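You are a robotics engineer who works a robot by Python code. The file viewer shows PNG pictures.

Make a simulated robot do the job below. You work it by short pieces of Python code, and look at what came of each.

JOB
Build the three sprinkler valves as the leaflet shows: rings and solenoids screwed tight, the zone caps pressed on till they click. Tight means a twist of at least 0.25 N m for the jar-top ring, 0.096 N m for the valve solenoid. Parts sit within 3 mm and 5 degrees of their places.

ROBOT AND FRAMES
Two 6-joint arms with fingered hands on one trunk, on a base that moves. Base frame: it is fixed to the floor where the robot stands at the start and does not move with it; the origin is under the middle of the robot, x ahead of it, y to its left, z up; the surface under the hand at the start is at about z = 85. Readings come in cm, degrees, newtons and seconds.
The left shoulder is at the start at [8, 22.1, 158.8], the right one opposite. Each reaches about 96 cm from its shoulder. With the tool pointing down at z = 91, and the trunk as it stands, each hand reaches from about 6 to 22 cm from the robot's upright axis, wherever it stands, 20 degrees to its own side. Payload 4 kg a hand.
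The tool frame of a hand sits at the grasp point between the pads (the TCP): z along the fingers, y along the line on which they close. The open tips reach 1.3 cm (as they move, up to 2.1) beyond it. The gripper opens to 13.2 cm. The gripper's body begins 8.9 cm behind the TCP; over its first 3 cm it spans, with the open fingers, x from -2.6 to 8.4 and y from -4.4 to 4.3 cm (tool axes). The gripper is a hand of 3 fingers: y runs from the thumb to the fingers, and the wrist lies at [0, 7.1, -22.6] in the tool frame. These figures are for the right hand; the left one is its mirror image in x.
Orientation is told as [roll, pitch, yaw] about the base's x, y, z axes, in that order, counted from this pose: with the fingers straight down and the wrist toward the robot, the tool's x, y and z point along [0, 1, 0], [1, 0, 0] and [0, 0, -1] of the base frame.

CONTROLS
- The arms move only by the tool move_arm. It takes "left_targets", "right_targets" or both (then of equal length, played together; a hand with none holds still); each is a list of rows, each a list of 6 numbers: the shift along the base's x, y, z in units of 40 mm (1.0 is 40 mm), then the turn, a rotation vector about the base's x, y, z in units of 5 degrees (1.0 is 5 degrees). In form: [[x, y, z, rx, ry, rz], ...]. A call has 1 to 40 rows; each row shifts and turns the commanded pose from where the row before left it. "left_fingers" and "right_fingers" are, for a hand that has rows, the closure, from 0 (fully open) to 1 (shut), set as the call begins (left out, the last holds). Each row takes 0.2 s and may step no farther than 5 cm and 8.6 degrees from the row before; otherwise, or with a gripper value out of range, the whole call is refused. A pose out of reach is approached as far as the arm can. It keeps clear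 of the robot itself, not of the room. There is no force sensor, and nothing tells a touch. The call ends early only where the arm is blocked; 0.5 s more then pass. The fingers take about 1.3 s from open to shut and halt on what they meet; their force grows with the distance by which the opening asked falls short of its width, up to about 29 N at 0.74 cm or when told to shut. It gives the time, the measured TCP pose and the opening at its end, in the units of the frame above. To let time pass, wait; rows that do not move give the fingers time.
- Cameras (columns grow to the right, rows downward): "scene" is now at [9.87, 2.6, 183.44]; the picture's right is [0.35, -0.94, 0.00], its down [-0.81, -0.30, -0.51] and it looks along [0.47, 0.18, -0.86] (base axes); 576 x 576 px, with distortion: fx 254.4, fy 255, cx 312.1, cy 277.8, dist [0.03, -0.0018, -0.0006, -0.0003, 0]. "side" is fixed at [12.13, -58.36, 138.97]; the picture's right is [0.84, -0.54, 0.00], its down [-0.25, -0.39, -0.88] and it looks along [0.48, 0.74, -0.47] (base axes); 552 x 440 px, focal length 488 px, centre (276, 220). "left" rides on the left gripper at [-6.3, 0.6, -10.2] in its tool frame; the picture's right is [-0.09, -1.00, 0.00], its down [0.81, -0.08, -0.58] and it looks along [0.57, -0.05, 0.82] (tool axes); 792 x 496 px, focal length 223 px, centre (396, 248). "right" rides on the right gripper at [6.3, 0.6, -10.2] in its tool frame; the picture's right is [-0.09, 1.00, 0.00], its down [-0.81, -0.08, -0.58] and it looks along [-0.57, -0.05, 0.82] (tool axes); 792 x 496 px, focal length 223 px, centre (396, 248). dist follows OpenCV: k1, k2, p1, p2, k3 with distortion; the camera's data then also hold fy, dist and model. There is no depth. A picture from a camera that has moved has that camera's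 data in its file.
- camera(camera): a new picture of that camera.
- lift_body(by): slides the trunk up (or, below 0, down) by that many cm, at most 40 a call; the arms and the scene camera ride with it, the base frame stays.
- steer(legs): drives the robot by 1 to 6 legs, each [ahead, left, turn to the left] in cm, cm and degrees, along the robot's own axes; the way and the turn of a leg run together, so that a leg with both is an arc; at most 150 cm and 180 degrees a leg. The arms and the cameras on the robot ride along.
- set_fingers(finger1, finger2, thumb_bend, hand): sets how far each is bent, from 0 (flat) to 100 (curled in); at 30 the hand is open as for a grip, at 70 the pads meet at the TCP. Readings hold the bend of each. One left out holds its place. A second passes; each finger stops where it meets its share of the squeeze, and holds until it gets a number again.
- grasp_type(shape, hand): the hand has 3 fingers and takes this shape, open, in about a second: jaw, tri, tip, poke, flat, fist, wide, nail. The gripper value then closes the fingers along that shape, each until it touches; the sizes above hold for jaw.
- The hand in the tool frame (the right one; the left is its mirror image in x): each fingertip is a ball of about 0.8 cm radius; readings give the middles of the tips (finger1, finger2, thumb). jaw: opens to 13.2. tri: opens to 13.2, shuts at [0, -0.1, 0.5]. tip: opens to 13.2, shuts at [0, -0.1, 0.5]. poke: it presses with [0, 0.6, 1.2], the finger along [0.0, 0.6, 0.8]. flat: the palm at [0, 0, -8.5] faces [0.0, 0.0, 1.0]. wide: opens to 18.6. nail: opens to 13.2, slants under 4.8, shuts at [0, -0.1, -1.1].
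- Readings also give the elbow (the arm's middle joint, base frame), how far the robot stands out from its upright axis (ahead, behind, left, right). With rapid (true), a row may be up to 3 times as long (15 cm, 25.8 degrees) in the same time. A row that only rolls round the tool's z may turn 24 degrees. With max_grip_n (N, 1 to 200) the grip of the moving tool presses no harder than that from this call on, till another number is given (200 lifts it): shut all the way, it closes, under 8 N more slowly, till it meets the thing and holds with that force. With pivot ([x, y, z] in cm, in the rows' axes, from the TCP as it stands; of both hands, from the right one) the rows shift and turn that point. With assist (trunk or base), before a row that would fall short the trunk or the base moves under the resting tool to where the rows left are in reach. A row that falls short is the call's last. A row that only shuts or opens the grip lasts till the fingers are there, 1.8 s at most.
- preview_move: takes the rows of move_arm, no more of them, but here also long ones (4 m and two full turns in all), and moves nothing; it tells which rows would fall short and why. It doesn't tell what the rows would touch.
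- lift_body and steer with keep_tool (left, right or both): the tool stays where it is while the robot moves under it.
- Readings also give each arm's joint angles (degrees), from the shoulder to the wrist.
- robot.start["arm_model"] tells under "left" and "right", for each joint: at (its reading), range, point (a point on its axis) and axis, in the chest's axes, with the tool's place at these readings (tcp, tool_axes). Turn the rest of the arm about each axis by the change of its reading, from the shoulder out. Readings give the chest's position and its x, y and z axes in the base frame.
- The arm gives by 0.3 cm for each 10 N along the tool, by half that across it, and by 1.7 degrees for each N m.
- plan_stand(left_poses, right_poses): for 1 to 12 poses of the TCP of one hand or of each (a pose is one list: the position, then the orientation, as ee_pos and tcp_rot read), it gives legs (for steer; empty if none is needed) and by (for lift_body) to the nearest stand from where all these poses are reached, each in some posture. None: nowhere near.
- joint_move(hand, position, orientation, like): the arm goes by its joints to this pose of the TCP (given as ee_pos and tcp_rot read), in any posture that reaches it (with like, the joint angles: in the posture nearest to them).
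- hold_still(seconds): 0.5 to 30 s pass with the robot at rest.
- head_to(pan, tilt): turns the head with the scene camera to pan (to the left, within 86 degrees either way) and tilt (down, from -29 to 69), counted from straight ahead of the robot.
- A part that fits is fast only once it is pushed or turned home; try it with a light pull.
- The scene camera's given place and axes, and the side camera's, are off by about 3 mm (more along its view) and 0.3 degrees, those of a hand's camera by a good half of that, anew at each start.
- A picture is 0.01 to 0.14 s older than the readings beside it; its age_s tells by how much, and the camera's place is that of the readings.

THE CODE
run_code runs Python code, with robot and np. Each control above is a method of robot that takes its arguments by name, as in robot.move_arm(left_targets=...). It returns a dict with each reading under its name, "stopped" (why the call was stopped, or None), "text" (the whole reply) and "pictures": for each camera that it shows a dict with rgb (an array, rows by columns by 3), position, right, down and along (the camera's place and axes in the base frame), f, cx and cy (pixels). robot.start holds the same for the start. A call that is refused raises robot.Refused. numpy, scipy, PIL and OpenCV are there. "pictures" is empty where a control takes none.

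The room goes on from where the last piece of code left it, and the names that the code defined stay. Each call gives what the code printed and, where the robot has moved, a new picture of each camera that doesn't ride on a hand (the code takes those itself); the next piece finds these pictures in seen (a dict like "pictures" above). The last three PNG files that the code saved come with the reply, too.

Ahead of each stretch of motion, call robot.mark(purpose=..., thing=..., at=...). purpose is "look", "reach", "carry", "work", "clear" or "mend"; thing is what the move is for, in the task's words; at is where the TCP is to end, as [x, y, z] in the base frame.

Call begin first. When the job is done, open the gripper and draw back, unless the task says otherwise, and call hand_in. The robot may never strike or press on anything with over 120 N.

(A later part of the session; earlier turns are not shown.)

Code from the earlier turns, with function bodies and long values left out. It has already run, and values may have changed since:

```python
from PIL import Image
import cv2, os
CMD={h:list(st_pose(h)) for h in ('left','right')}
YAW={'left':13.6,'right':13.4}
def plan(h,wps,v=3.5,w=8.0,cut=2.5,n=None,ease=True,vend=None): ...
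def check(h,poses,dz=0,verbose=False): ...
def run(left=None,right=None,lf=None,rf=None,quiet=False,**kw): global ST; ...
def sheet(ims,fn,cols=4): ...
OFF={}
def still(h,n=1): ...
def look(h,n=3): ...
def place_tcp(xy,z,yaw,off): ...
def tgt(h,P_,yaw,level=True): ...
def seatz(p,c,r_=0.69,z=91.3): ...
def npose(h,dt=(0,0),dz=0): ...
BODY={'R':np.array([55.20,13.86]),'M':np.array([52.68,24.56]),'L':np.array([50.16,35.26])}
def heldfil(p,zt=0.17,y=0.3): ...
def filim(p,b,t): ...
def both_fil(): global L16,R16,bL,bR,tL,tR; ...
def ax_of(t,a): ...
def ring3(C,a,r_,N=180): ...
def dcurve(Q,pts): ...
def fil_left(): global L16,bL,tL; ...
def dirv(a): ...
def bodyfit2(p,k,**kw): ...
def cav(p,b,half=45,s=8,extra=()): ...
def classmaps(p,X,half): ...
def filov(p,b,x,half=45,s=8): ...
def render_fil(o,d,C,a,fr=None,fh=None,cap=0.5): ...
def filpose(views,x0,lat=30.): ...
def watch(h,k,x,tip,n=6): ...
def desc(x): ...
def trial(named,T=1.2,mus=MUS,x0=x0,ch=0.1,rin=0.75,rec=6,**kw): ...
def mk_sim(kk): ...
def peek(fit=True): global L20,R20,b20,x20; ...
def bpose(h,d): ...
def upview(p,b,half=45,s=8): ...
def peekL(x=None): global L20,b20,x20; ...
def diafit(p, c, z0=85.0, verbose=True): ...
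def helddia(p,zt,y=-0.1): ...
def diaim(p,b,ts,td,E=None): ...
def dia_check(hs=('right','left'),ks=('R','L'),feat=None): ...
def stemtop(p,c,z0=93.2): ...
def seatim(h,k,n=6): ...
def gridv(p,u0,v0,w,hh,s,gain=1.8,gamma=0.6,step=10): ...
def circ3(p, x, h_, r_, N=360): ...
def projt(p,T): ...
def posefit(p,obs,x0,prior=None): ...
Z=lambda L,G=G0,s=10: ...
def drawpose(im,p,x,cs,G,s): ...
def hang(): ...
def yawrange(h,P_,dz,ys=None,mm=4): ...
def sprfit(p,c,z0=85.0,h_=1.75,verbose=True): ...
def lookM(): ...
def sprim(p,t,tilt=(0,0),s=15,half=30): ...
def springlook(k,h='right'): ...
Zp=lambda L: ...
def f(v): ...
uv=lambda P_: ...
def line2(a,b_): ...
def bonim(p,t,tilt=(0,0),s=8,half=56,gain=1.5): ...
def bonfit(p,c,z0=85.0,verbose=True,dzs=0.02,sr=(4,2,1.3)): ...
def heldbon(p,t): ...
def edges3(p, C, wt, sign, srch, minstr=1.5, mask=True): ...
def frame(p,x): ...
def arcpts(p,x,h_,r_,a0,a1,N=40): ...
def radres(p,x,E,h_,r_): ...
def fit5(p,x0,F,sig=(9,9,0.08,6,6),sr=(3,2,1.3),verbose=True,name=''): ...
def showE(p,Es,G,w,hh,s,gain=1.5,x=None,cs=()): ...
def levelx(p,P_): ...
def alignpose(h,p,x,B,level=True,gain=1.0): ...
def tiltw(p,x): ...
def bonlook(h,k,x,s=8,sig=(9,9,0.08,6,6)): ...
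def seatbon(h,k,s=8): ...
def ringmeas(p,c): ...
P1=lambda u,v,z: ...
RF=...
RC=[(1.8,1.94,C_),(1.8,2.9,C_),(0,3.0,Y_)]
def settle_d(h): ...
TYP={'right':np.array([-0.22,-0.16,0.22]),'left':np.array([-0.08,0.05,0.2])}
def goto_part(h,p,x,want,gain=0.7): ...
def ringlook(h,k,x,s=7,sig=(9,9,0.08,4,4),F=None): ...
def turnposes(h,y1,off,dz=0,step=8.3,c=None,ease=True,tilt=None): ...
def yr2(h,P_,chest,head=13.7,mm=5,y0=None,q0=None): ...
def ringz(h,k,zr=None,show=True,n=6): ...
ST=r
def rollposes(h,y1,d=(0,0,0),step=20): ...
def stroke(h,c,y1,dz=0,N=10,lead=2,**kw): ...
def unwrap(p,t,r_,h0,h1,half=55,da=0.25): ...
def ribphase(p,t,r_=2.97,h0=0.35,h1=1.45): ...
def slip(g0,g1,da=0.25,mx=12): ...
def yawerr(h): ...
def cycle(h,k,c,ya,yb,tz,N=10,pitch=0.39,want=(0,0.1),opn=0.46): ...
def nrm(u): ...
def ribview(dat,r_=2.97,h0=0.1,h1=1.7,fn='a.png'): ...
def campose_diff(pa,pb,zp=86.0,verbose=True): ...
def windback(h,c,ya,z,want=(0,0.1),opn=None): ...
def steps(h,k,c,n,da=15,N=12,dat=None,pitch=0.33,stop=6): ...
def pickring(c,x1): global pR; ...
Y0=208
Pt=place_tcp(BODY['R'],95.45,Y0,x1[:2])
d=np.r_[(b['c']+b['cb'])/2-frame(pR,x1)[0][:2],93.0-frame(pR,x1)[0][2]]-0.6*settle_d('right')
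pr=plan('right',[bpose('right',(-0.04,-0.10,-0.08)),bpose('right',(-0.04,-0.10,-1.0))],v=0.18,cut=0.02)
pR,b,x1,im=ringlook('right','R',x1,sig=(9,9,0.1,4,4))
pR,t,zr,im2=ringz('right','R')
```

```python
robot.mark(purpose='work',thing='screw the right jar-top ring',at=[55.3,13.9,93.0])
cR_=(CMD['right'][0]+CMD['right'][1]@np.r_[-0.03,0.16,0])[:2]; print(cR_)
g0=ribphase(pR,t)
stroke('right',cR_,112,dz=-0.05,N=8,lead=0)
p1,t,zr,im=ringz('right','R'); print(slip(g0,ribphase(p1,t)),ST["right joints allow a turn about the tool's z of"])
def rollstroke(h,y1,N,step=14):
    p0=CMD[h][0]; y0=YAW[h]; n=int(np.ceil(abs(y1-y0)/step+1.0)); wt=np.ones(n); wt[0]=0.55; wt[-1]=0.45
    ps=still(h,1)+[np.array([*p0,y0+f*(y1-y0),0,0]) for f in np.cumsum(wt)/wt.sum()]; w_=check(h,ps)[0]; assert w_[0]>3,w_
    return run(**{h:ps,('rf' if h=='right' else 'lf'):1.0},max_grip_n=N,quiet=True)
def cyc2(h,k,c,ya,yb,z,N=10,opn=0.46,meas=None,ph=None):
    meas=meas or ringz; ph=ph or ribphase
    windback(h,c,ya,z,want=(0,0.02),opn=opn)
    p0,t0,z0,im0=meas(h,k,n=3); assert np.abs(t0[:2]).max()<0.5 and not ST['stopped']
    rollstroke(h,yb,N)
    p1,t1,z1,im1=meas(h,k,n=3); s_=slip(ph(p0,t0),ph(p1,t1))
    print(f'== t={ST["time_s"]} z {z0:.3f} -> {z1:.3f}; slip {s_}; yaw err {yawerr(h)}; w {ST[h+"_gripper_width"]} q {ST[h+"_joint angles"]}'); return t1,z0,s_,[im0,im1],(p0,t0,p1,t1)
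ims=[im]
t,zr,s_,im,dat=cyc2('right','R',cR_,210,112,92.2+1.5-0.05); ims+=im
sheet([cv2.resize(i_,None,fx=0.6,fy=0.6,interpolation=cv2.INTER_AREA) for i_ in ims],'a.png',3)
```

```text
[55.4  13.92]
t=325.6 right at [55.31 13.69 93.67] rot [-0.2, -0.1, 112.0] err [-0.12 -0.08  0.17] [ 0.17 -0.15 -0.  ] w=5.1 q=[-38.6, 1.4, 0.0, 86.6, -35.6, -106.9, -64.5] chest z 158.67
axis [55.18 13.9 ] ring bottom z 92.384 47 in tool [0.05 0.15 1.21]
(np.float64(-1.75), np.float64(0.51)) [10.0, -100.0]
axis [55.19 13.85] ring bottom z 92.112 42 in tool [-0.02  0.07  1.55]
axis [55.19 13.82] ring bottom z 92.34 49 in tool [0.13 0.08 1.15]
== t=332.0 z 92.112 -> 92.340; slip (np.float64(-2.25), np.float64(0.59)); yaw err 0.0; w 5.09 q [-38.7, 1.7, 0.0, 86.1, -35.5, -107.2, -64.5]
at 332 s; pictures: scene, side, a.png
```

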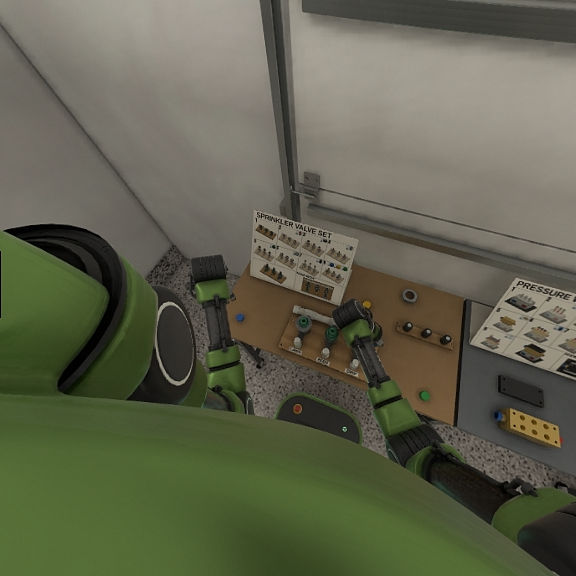

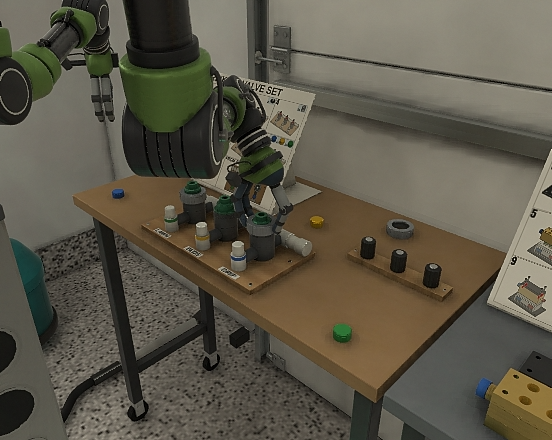

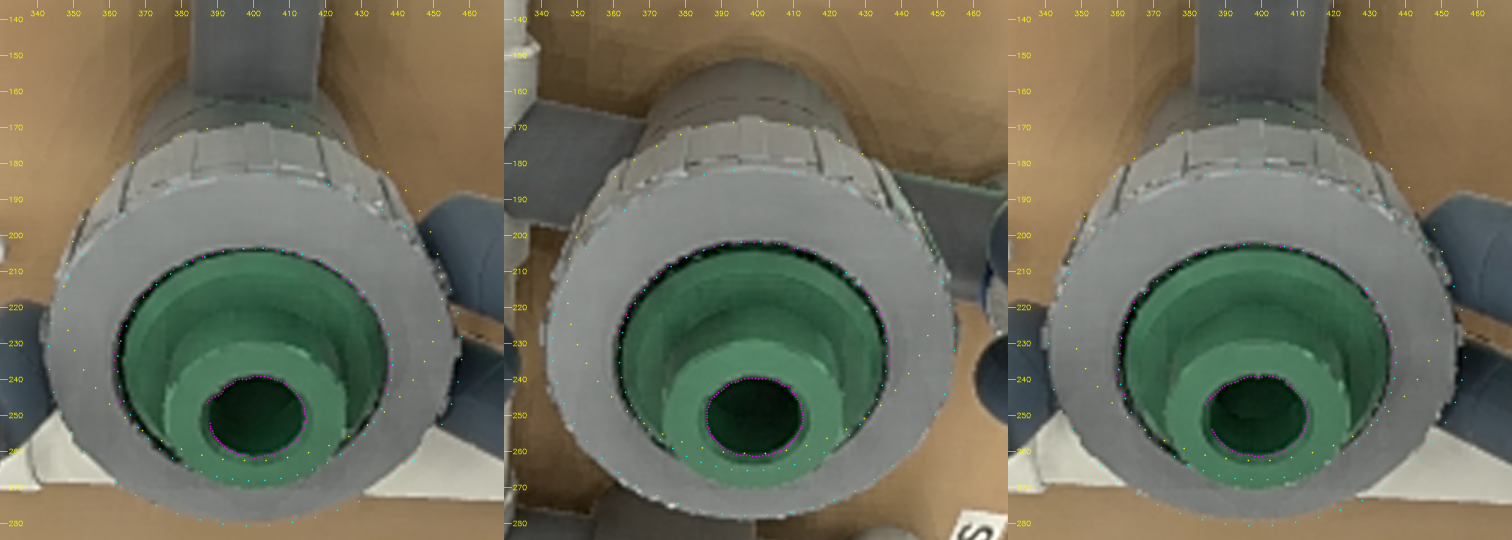

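```python
turned=194; ims=[]
for i in range(7):
    t,zr,s_,im,dat=cyc2('right','R',cR_,210,111,max(93.0,92.33-0.275*(turned+50)/360+1.45)); ims+=im; turned+=99
    if abs(s_[0])>4 or yawerr('right')>0.55: break
print(turned)
sheet([cv2.resize(i_,None,fx=0.5,fy=0.5,interpolation=cv2.INTER_AREA) for i_ in ims[-4:]],'a.png',4)
```

```text
axis [55.22 13.9 ] ring bottom z 92.058 46 in tool [0.08 0.08 1.49]
axis [55.18 13.95] ring bottom z 92.258 46 in tool [0.23 0.05 1.12]
== t=338.6 z 92.058 -> 92.258; slip (np.float64(-0.75), np.float64(0.44)); yaw err -0.0; w 5.09 q [-38.6, 1.8, 0.0, 85.8, -35.2, -107.3, -63.4]
axis [55.14 13.99] ring bottom z 91.938 41 in tool [-0.05  0.18  1.54]
axis [55.32 13.91] ring bottom z 92.093 44 in tool [0.03 0.12 1.35]
== t=345.0 z 91.938 -> 92.093; slip (np.float64(-0.75), np.float64(0.49)); yaw err -0.2; w 5.02 q [-38.8, 1.7, 0.0, 85.9, -35.4, -107.4, -63.2]
axis [55.21 13.9 ] ring bottom z 91.845 37 in tool [-0.07  0.07  1.58]
axis [55.25 13.9 ] ring bottom z 92.024 40 in tool [0.01 0.09 1.33]
== t=351.4 z 91.845 -> 92.024; slip (np.float64(-2.0), np.float64(0.6)); yaw err 0.0; w 5.04 q [-38.6, 1.9, 0.0, 85.5, -35.1, -107.4, -63.6]
axis [55.24 13.81] ring bottom z 91.808 42 in tool [-0.03  0.07  1.47]
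axis [55.14 13.96] ring bottom z 91.968 46 in tool [0.07 0.08 1.2 ]
== t=358.0 z 91.808 -> 91.968; slip (np.float64(-1.5), np.float64(0.42)); yaw err -0.1; w 5.04 q [-38.6, 1.9, 0.0, 85.4, -35.0, -107.1, -63.3]
axis [55.13 13.85] ring bottom z 91.728 42 in tool [-0.05  0.07  1.51]
axis [55.22 13.9 ] ring bottom z 91.906 42 in tool [0.08 0.11 1.22]
== t=364.4 z 91.728 -> 91.906; slip (np.float64(-1.75), np.float64(0.54)); yaw err -0.1; w 4.95 q [-38.5, 1.7, 0.0, 85.6, -34.9, -106.9, -63.3]
axis [55.31 13.78] ring bottom z 91.66 43 in tool [0.04 0.04 1.53]
axis [55.16 13.95] ring bottom z 91.795 35 in tool [0.09 0.07 1.33]
== t=371.2 z 91.660 -> 91.795; slip (np.float64(-1.25), np.float64(0.49)); yaw err -0.6; w 5.0 q [-38.6, 2.1, 0.0, 84.9, -34.9, -107.3, -62.8]
axis [55.08 13.86] ring bottom z 91.486 36 in tool [-0.09  0.05  1.71]
axis [55.26 13.98] ring bottom z 91.686 40 in tool [0.   0.07 1.37]
== t=377.6 z 91.486 -> 91.686; slip (np.float64(-1.75), np.float64(0.45)); yaw err -0.1; w 5.08 q [-38.6, 2.1, 0.0, 84.7, -35.1, -107.1, -63.1]
887
at 378 s; pictures: scene, side, a.png
```

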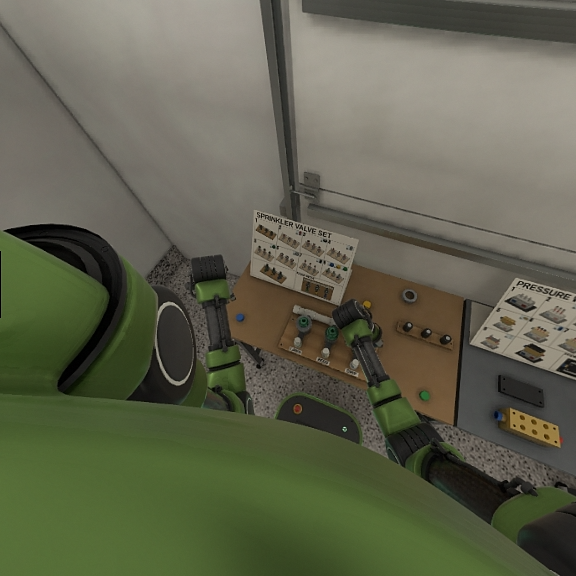

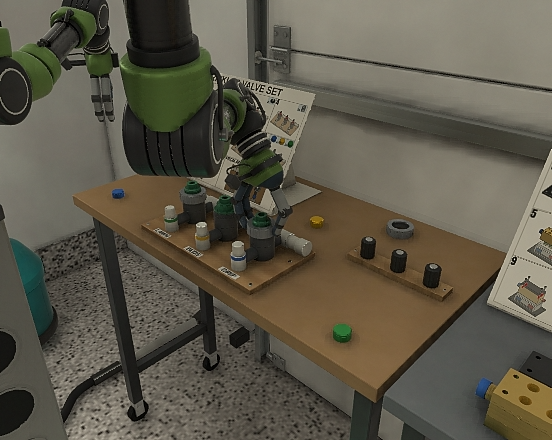

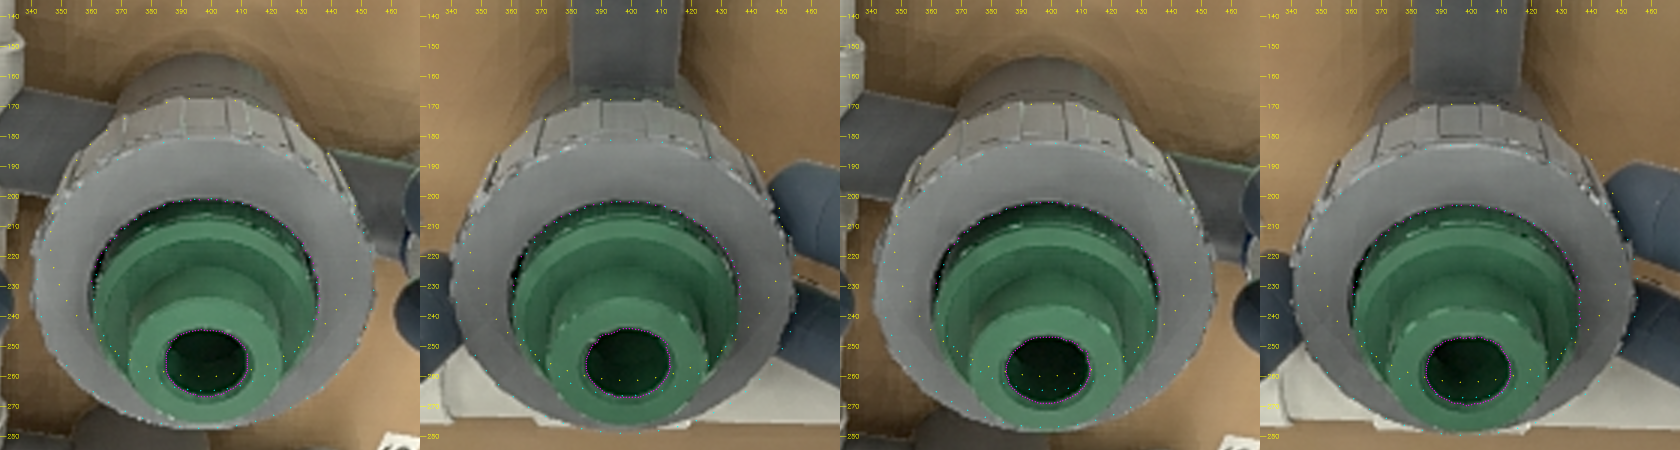

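```python
ims=[]
for i in range(2):
    t,zr,s_,im,dat=cyc2('right','R',cR_,210,111,93.05); ims+=im; turned+=99
    if abs(s_[0])>3.2 or yawerr('right')>0.4: break
print(turned); ribview(dat,fn='b.png')
sheet([cv2.resize(i_,None,fx=0.5,fy=0.5,interpolation=cv2.INTER_AREA) for i_ in ims[-4:]],'a.png',len(ims))
```

```text
axis [55.14 13.95] ring bottom z 91.489 41 in tool [-0.06  0.05  1.42]
axis [55.31 13.85] ring bottom z 91.57 39 in tool [-0.01  0.1   1.39]
== t=384.2 z 91.489 -> 91.570; slip (np.float64(-1.0), np.float64(0.77)); yaw err -0.0; w 5.04 q [-38.7, 2.0, 0.0, 84.7, -35.1, -106.8, -62.9]
axis [55.12 13.88] ring bottom z 91.469 45 in tool [0.04 0.11 1.41]
axis [55.31 13.9 ] ring bottom z 91.483 37 in tool [0.01 0.1  1.48]
== t=390.6 z 91.469 -> 91.483; slip (np.float64(-1.5), np.float64(0.64)); yaw err -0.4; w 4.97 q [-38.6, 2.2, 0.0, 84.5, -35.0, -106.9, -62.7]
1085
at 391 s; pictures: scene, side, b.png, a.png
```

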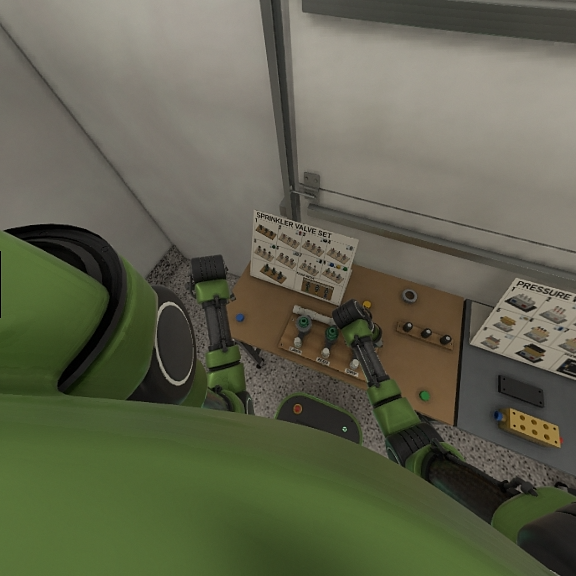

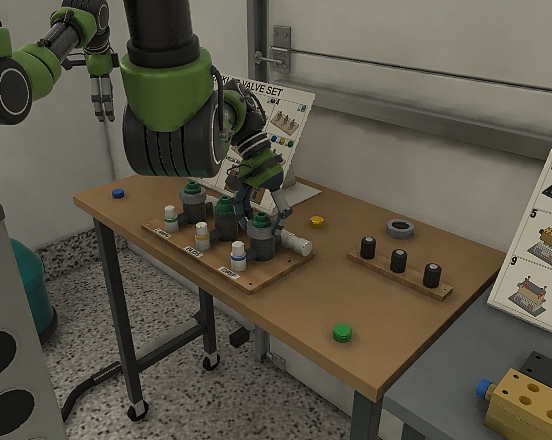

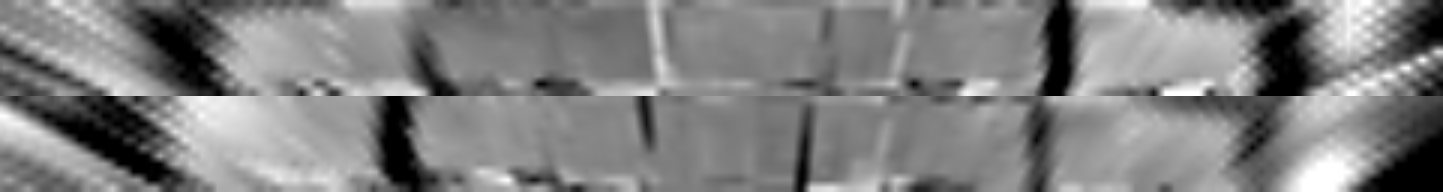

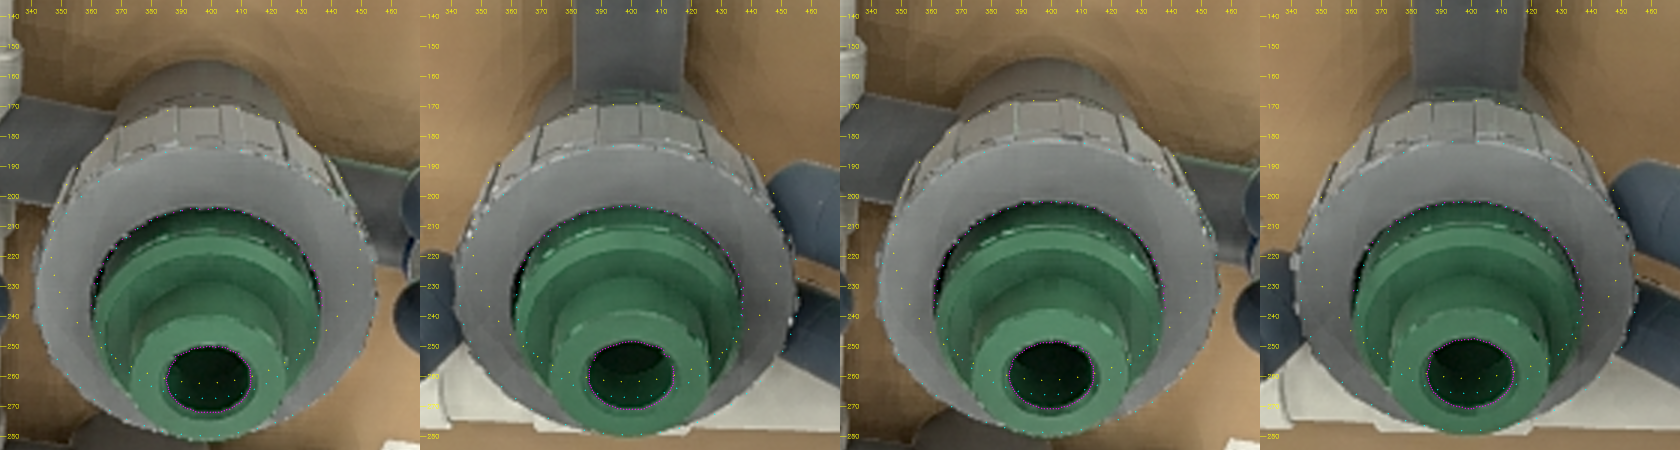

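```python
windback('right',cR_,210,93.05,opn=0.46)
def steps(h,k,c,n,da=15,N=12,pitch=0.28,stop=5,meas=None,r_=2.97,hh=(0.1,1.7),per=20,emax=0.75,first=True):
    meas=meas or ringz
    p0,t0,z0,im0=meas(h,k); g=ribphase(p0,t0,r_,hh[0]+0.25,hh[1]-0.25); lag=0; ims=[nrm(unwrap(p0,t0,r_,*hh,half=60))]
    for i in range(n):
        stroke(h,c,YAW[h]-da,dz=-pitch*da/360,N=N,lead=1 if (i==0 and first) else 0,quiet=True)
        p1,t1,z1,im1=meas(h,k,n=3); g1=ribphase(p1,t1,r_,hh[0]+0.25,hh[1]-0.25); s_=slip(g,g1,mx=per*0.6); s0=s_[0]-per if s_[0]>3 else s_[0]; g=g1; lag+=s0; ims.append(nrm(unwrap(p1,t1,r_,*hh,half=60)))
        print(f'-- yaw {YAW[h]:.0f} slip {s_} total lag {lag} yaw err {yawerr(h)} w {ST[h+"_gripper_width"]}')
        if s0<-stop or yawerr(h)>emax: break
    Image.fromarray(np.vstack([cv2.resize(u,None,fx=3,fy=6) for u in ims])).save('a.png'); return p1,t1
p1,t1=steps('right','R',cR_,6,N=16)
```

```text
axis [55.17 13.83] ring bottom z 91.39 47 in tool [0.09 0.14 1.51]
axis [55.14 13.9 ] ring bottom z 91.306 41 in tool [0.02 0.13 1.6 ]
-- yaw 195 slip (np.float64(-1.5), np.float64(0.87)) total lag -1.5 yaw err 0.2 w 5.02
axis [55.21 13.76] ring bottom z 91.349 42 in tool [-0.07  0.12  1.56]
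-- yaw 180 slip (np.float64(-4.75), np.float64(0.81)) total lag -6.25 yaw err 0.8 w 4.98
at 397 s; pictures: scene, side, a.png
```

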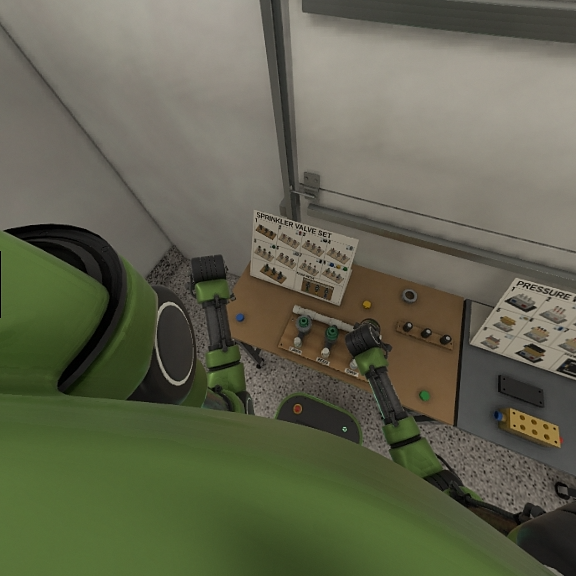

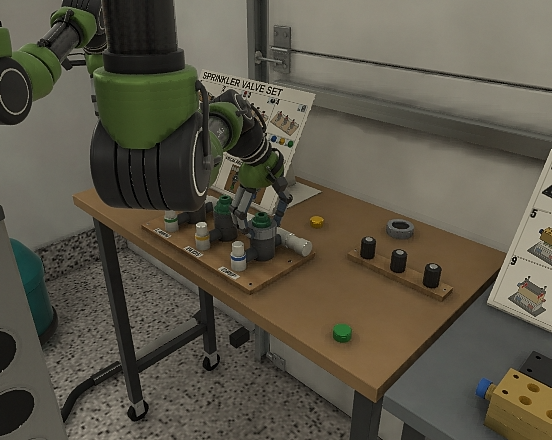

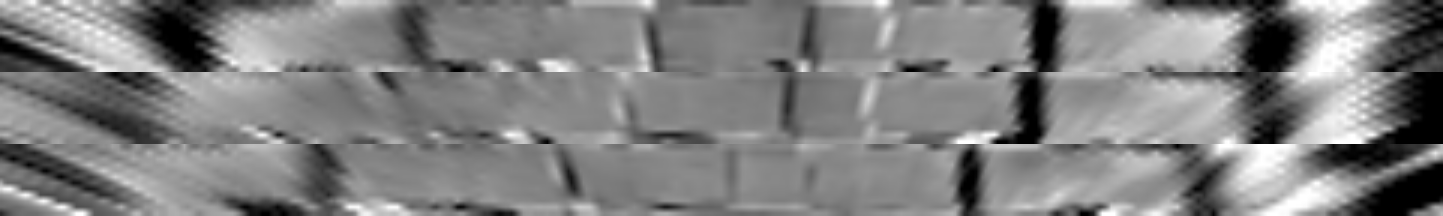

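```python
p1,t1=steps('right','R',cR_,1,da=5,N=16,first=False)
robot.mark(purpose='clear',thing='right jar-top ring',at=[55.3,13.9,98.5])
pa=look('right',6)
run(right=still('right',2),rf=0.43)
pb=look('right',6); v=campose_diff(pa,pb); print('torque ~',round(-v[2]/1.7,2))
```

```text
axis [55.21 13.76] ring bottom z 91.349 42 in tool [-0.07  0.12  1.56]
axis [55.26 13.96] ring bottom z 91.335 40 in tool [-0.1   0.13  1.6 ]
-- yaw 175 slip (np.float64(-3.5), np.float64(0.87)) total lag -3.5 yaw err 1.1 w 4.99
t=399.3 right at [55.29 13.9  93.05] rot [-0.1, 0.0, 174.8] err [-0.21 -0.02  0.03] [ 0.1  -0.01 -0.2 ] w=7.41 q=[-38.5, -9.4, 0.0, 96.6, -35.9, -67.3, -114.4] chest z 158.67
hand turned [ 0.13 -0.03 -1.19] moved [-0.03  0.13  0.04] 356 pts, med res 0.049
torque ~ 0.7
at 399 s; pictures: scene, side, a.png
```

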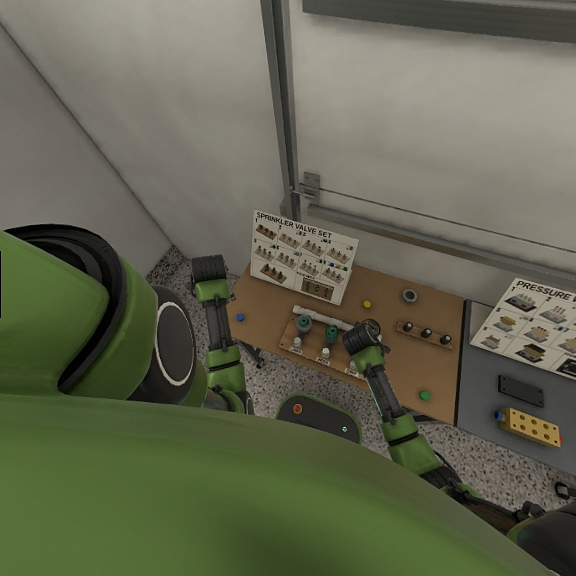

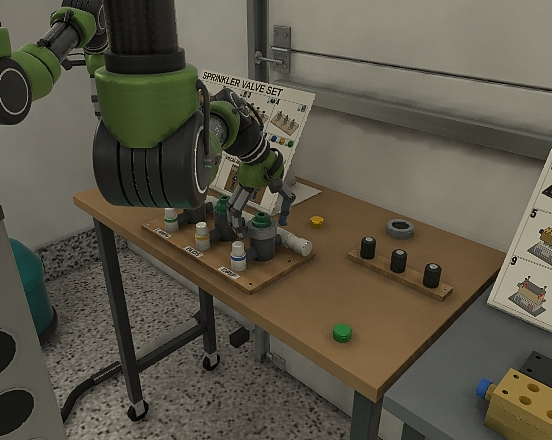

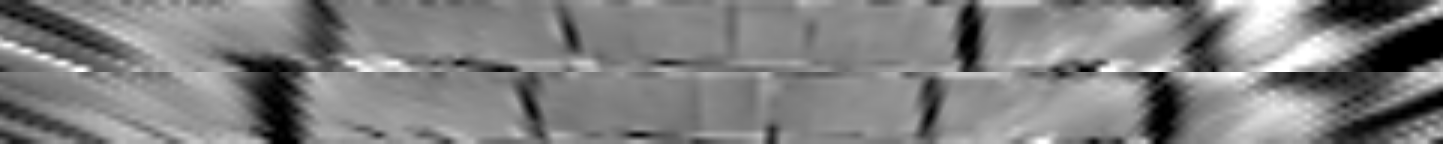

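```python
robot.mark(purpose='reach',thing='third jar-top ring',at=[86.9,6.9,86.7])
OFF['right']=np.array([-0.24,-0.1,0.1])
pr=plan('right',[bpose('right',(0,0,5.2)),tgt('right',(70,10,98.5),174),tgt('right',(86.93,6.93,98.0),172)],v=3.6,cut=1.8)
print(len(pr),check('right',pr))
run(right=pr,rf=0.4)
def lift(by):
    global ST
    z0=ST['chest position'][2]; r=robot.lift_body(by=by); ST=r
    for h in ('left','right'): CMD[h][0]=CMD[h][0]+[0,0,by]
    print('lift',r['stopped'],r['time_s'],z0,r['chest position'],r['trunk travel left (down, up)'],[(np.array(r[h+'_ee_pos'])-CMD[h][0]).round(2) for h in ('left','right')])
lift(-8)
pR=look('right',8); x1,E1=fit5(pR,levelx(pR,[86.93,6.93,85]),RF,sig=(9,9,0.05,.1,.1),sr=(10,6,3,2,1.3),name='ring'); pR_RB=pR
sheet([showE(pR,E1,(330,130),135,135,6,x=x1,cs=RC)],'a.png',1); Image.fromarray(pR['rgb']).save('b.png')
```

```text
12 ((np.float64(29.2), 10, array([  -7.,   26.,   59.,  -23.,  -52., -143.])), array([  -6.,   29.,   56.,  -23.,  -50., -143.]))
t=402.3 right at [86.89  6.76 98.01] rot [0.1, -0.1, 171.7] err [-0.28 -0.27  0.11] [-0.07  0.15 -0.3 ] w=7.74 q=[-6.0, 26.9, 0.0, 58.8, -22.4, -51.5, -143.5] chest z 158.75
lift None 403.9 158.75 [15.91, 9.12, 150.81] [-76.0, 8.0] [array([ 0.  , -0.05,  0.12]), array([-0.3 , -0.2 ,  0.07])]
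ring pose [-0.051, -0.055, 4.888, -0.077, 0.219] [(37, 0.008), (35, -0.003), (28, -0.012), (19, 0.006)]
at 404 s; pictures: scene, side, a.png, b.png
```

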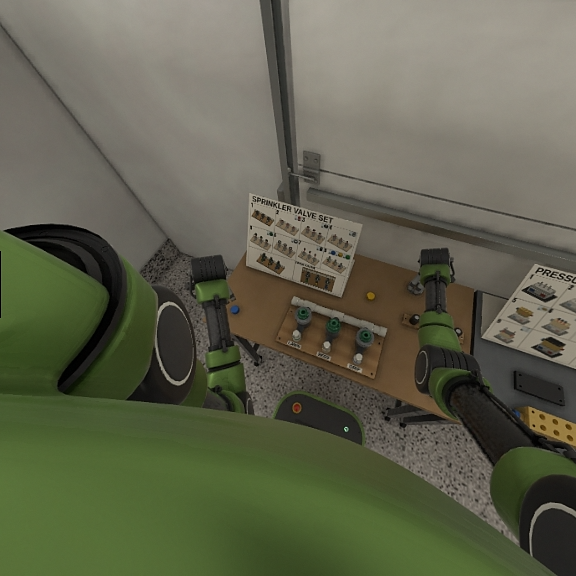

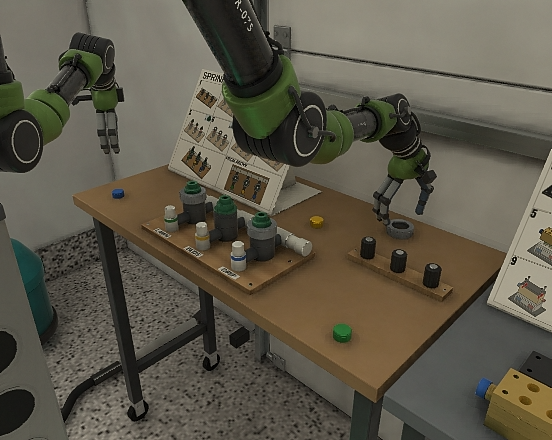

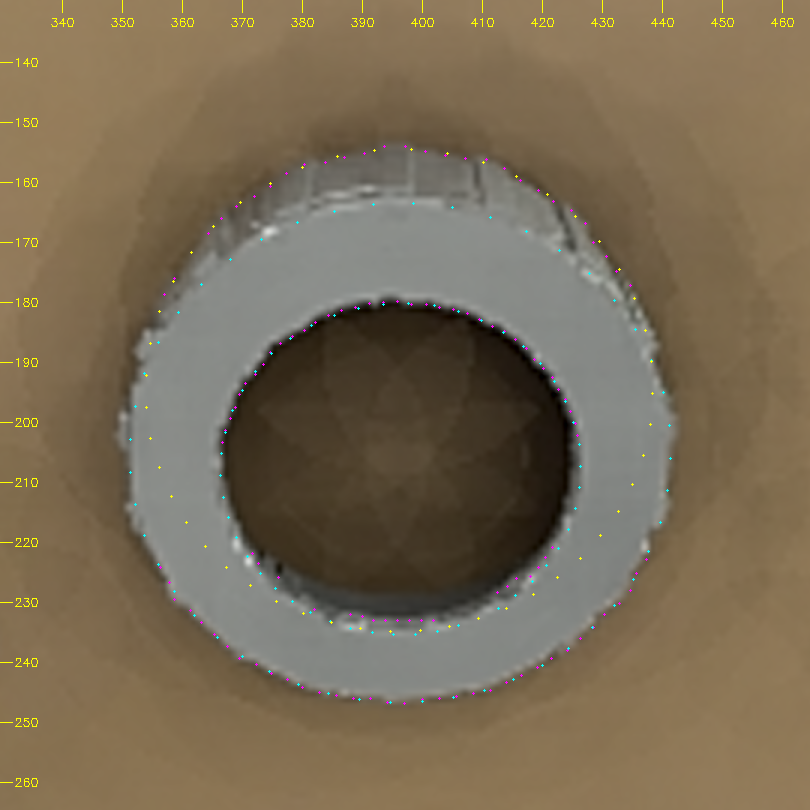

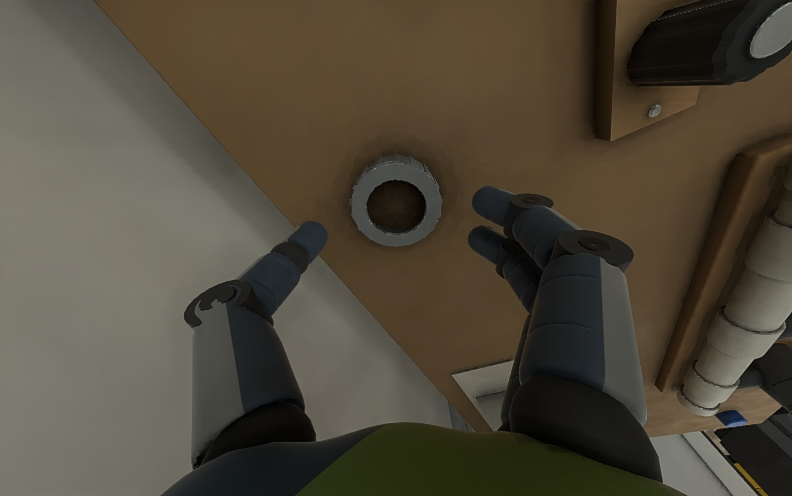

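```python
w_=check('right',plan('right',[bpose('right',(0,0,-3.3))])); print(w_); assert w_[0][0]>4
x1=pickring(frame(pR,x1)[0][:2],x1)
robot.mark(purpose='carry',thing='jar-top ring onto the middle valve',at=[52.8,24.6,95.4])
lift(8)
BODY['M']=np.array([52.68,24.54]); Y0=222
Pt=place_tcp(BODY['M'],95.45,Y0,x1[:2])
pr=plan('right',[tgt('right',(66,17,98.5),200),tgt('right',(Pt[0]+0.4,Pt[1]-0.3,98.7),Y0),tgt('right',Pt,Y0)],v=3.3,cut=1.3)
print(len(pr),check('right',pr))
run(right=pr+[pr[-1]]*3)
pR,b,x1,im=ringlook('right','M',x1); sheet([im],'a.png',1)
```

```text
((np.float64(27.8), 0, array([  -6.,   31.,   46.,  -26.,  -43., -138.])), array([  -6.,   31.,   46.,  -26.,  -43., -138.]))
[ 0.09 -0.02 -3.17]
t=405.4 right at [86.94  6.91 86.74] rot [0.1, -0.1, 171.7] err [-0.32 -0.1   0.01] [-0.07  0.15 -0.3 ] w=7.18 q=[-6.0, 29.2, 0.0, 49.3, -25.0, -44.8, -139.6] chest z 150.8
ring pose [0.005, 0.107, 1.567, 0.038, 0.133] [(37, 0.004), (35, -0.006), (30, -0.018), (28, 0.001)]
t=407.3 right at [86.94  6.92 86.74] rot [0.1, -0.1, 171.7] err [-0.32 -0.09  0.01] [-0.07  0.15 -0.3 ] w=5.18 q=[-6.0, 29.2, 0.0, 49.4, -25.0, -44.8, -139.6] chest z 150.8
held pose [-0.013, 0.15, 1.554, -0.069, 0.486] [(37, -0.0), (32, -0.002), (30, -0.007), (27, 0.002)]
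[[1.15, 3.44, 0.51], [-1.21, 3.37, 0.49], [-0.04, -3.36, 0.49]]
lift None 408.9 150.8 [15.95, 9.15, 158.67] [-84.0, 0.0] [array([-0.13,  0.17,  0.01]), array([-0.19, -0.23, -0.17])]
14 ((np.float64(9.9), 11, array([ -42.,   -3.,  100.,  -12.,  -58., -162.])), array([ -44.,   -3.,   94.,  -13.,  -53., -160.]))
t=412.4 right at [52.9  24.7  95.38] rot [0.2, 0.2, -138.0] err [-0.25 -0.09 -0.25] [ 0.01 -0.13 -0.  ] w=5.17 q=[-44.9, -3.7, 0.0, 95.1, -13.5, -53.2, -159.1] chest z 158.65
ring pose [-0.025, 0.142, 1.554, -0.321, 0.472] [(37, -0.005), (32, 0.003), (26, -0.0), (25, 0.002)]
body [52.79, 24.561] dz -0.0 [(32, 0.001)] in tool [0.174, 0.229, 2.836]
ring bottom [52.72 24.76 93.78] body-ring [ 0.07 -0.2 ] bonnet-ring [ 0.17 -0.24] tilt [-0.8 -0.1]
at 412 s; pictures: scene, side, a.png
```

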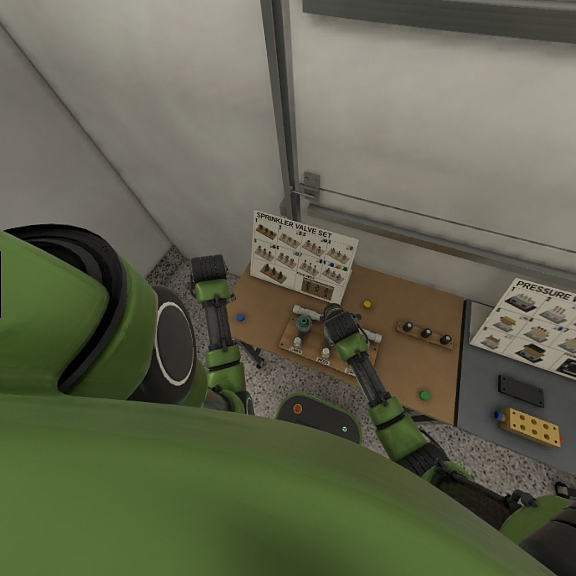

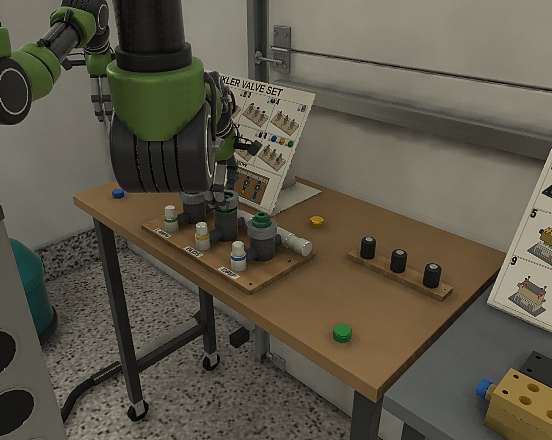

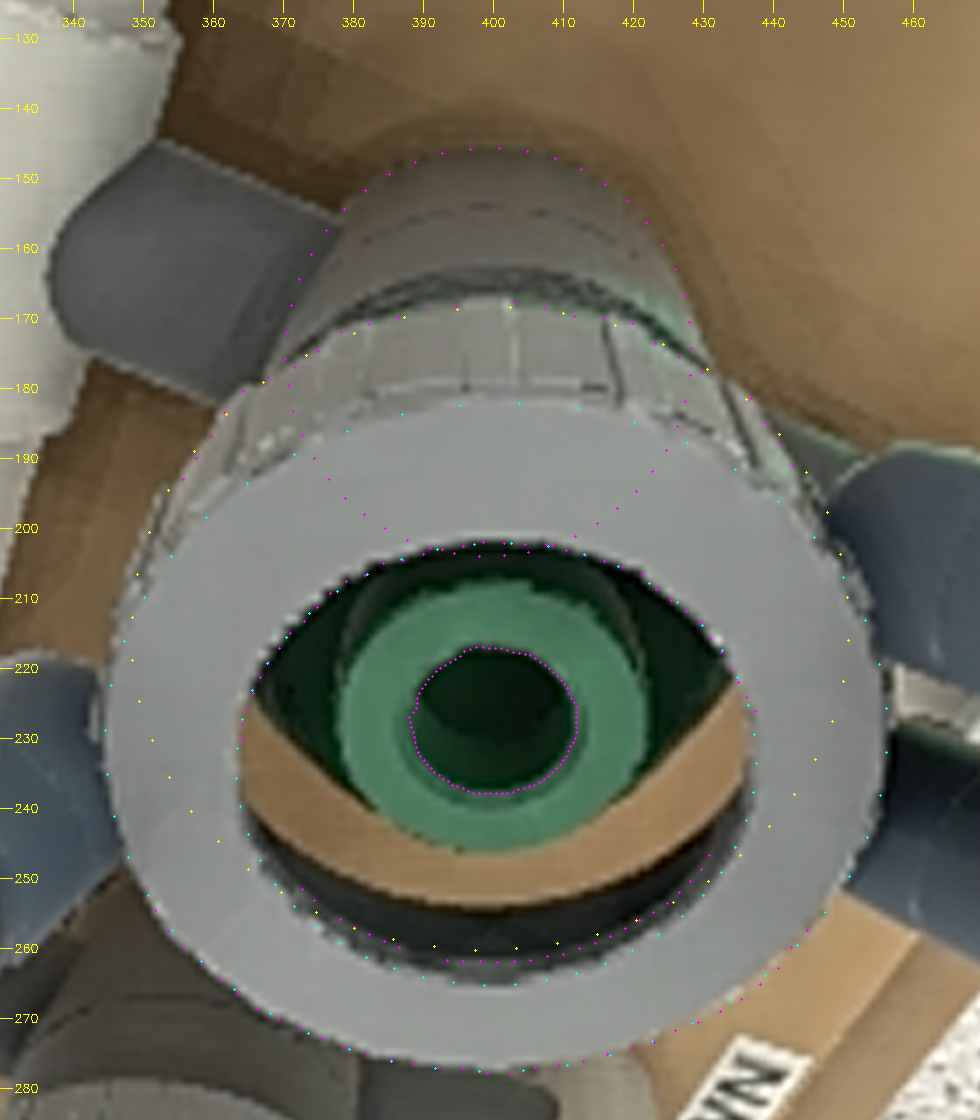

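```python
d=np.r_[0.85*((b['c']+b['cb'])/2-frame(pR,x1)[0][:2]),93.0-frame(pR,x1)[0][2]]-0.6*settle_d('right'); print(d)
pr=plan('right',[bpose('right',d)],v=0.3)
run(right=pr+[pr[-1]]*2)
pR,b,x1,im=ringlook('right','M',x1); sheet([im],'a.png',1)
```

```text
[ 0.1  -0.17 -0.96]
t=413.9 right at [53.   24.43 94.59] rot [0.2, 0.0, -138.1] err [-0.25 -0.19 -0.08] [-0.12  0.02 -0.1 ] w=5.17 q=[-44.3, -3.6, 0.0, 93.6, -13.3, -51.8, -159.4] chest z 158.65
ring pose [-0.049, 0.147, 1.575, 0.125, 0.199] [(37, -0.0), (32, 0.007), (10, -0.002), (27, -0.008)]
body [52.704, 24.424] dz 0.0 [(30, -0.003)] in tool [-0.197, 0.23, 2.064]
ring bottom [52.86 24.37 92.99] body-ring [-0.16  0.06] bonnet-ring [-0.1   0.05] tilt [-0.2 -0.2]
at 414 s; pictures: scene, side, a.png
```

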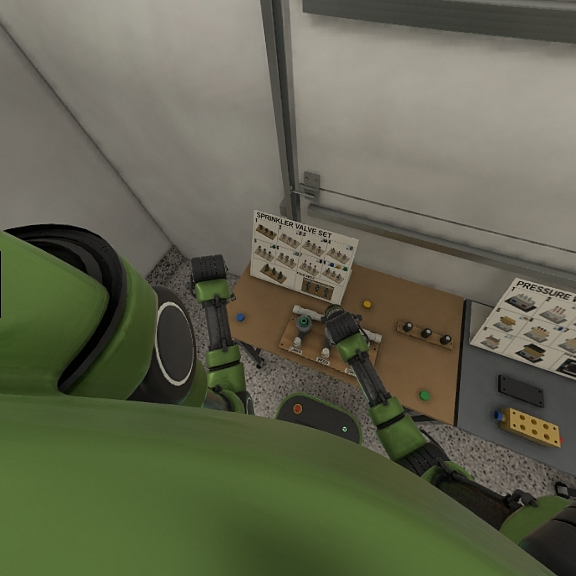

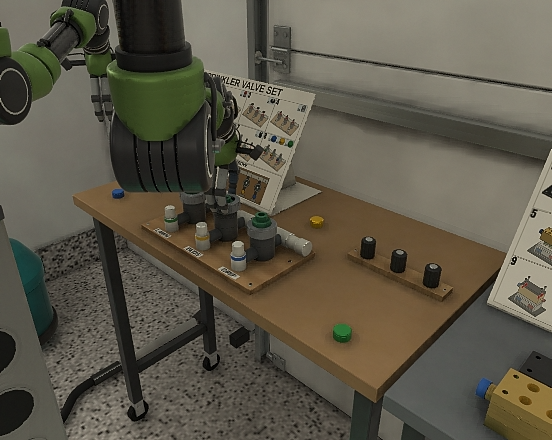

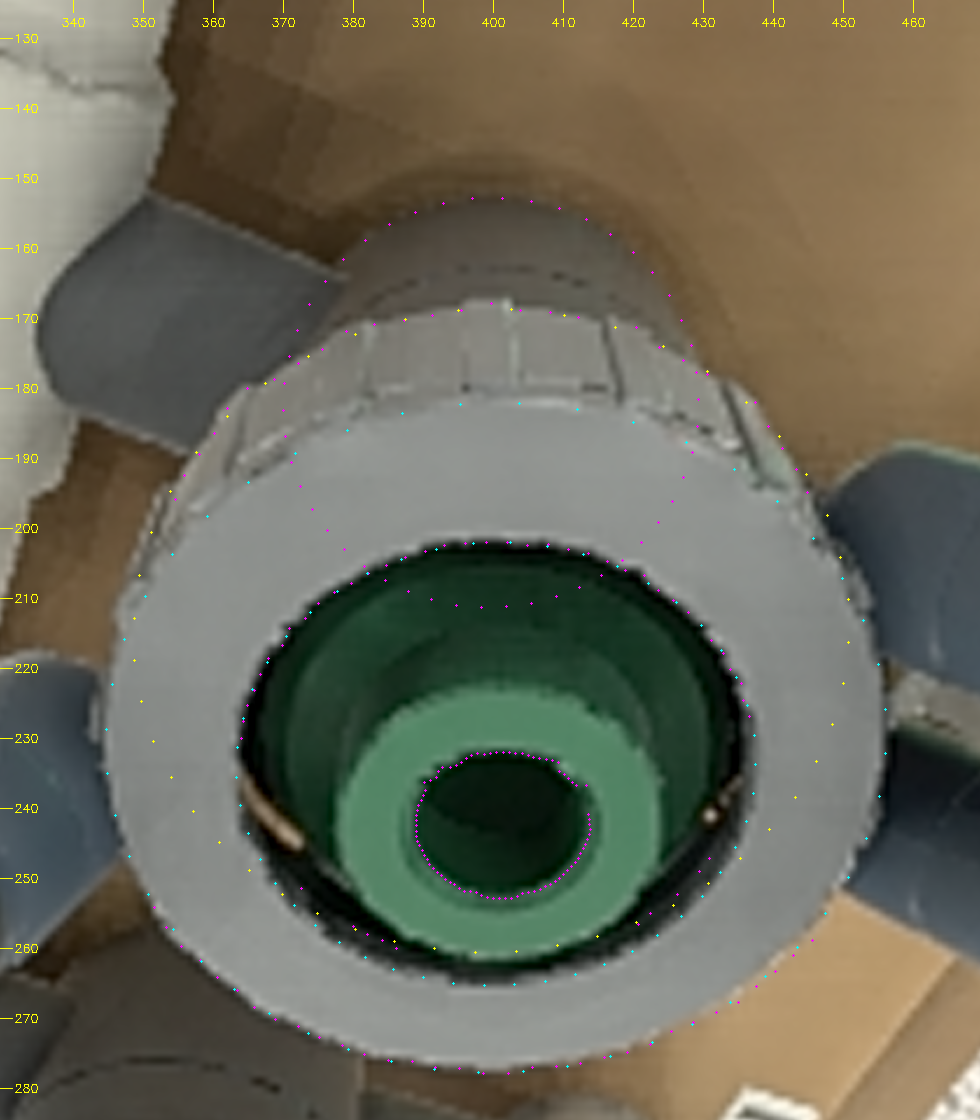

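```python
pr=plan('right',[bpose('right',(-0.10,0.04,-0.08)),bpose('right',(-0.10,0.04,-1.0))],v=0.18,cut=0.02)
run(right=pr+[pr[-1]])
pR,b,x1,im=ringlook('right','M',x1,sig=(9,9,0.1,4,4)); pR,t,zr,im2=ringz('right','M'); print(ST['right_fingertips'])
assert zr<92.5 and np.abs(tiltw(pR,x1)).max()<2.5
robot.mark(purpose='work',thing='screw the middle jar-top ring',at=[52.8,24.6,93.0])
cM=(CMD['right'][0]+CMD['right'][1]@np.r_[t[:2],0])[:2]; print(cM)
g0=ribphase(pR,t)
stroke('right',cM,121,dz=-0.05,N=8,lead=0)
p1,t,zr,im3=ringz('right','M'); print(slip(g0,ribphase(p1,t)),ST["right joints allow a turn about the tool's z of"]); sheet([im2,im3],'a.png',2)
```

```text
t=415.8 right at [52.87 24.61 93.96] rot [0.1, 0.1, -138.1] err [-0.28 -0.05  0.29] [ 0.02  0.02 -0.1 ] w=5.16 q=[-44.6, -3.5, 0.0, 92.1, -13.7, -50.4, -158.6] chest z 158.66
ring pose [-0.116, 0.158, 1.48, 1.183, -0.291] [(37, 0.006), (33, 0.002), (1, 0.079), (27, -0.013)]
body [52.643, 24.574] dz -0.0 [(30, 0.0)] in tool [-0.006, 0.161, 1.325]
ring bottom [52.57 24.66 92.35] body-ring [ 0.07 -0.08] bonnet-ring [ 0.1  -0.05] tilt [ 0.9 -0.7]
axis [52.68 24.6 ] ring bottom z 92.483 47 in tool [-0.    0.12  1.34]
[[1.15, 3.26, 0.48], [-1.21, 3.37, 0.49], [-0.04, -3.36, 0.49]]
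[53.06 24.59]
t=418.9 right at [52.66 24.4  93.8 ] rot [0.1, -0.2, 120.9] err [-0.46 -0.08  0.18] [ 0.12  0.19 -0.1 ] w=5.03 q=[-49.8, 12.4, 0.0, 73.1, -34.3, -106.4, -61.2] chest z 158.65
axis [52.65 24.52] ring bottom z 92.237 46 in tool [-0.08  0.14  1.46]
(np.float64(-0.5), np.float64(0.77)) [20.0, -110.0]
at 419 s; pictures: scene, side, a.png
```

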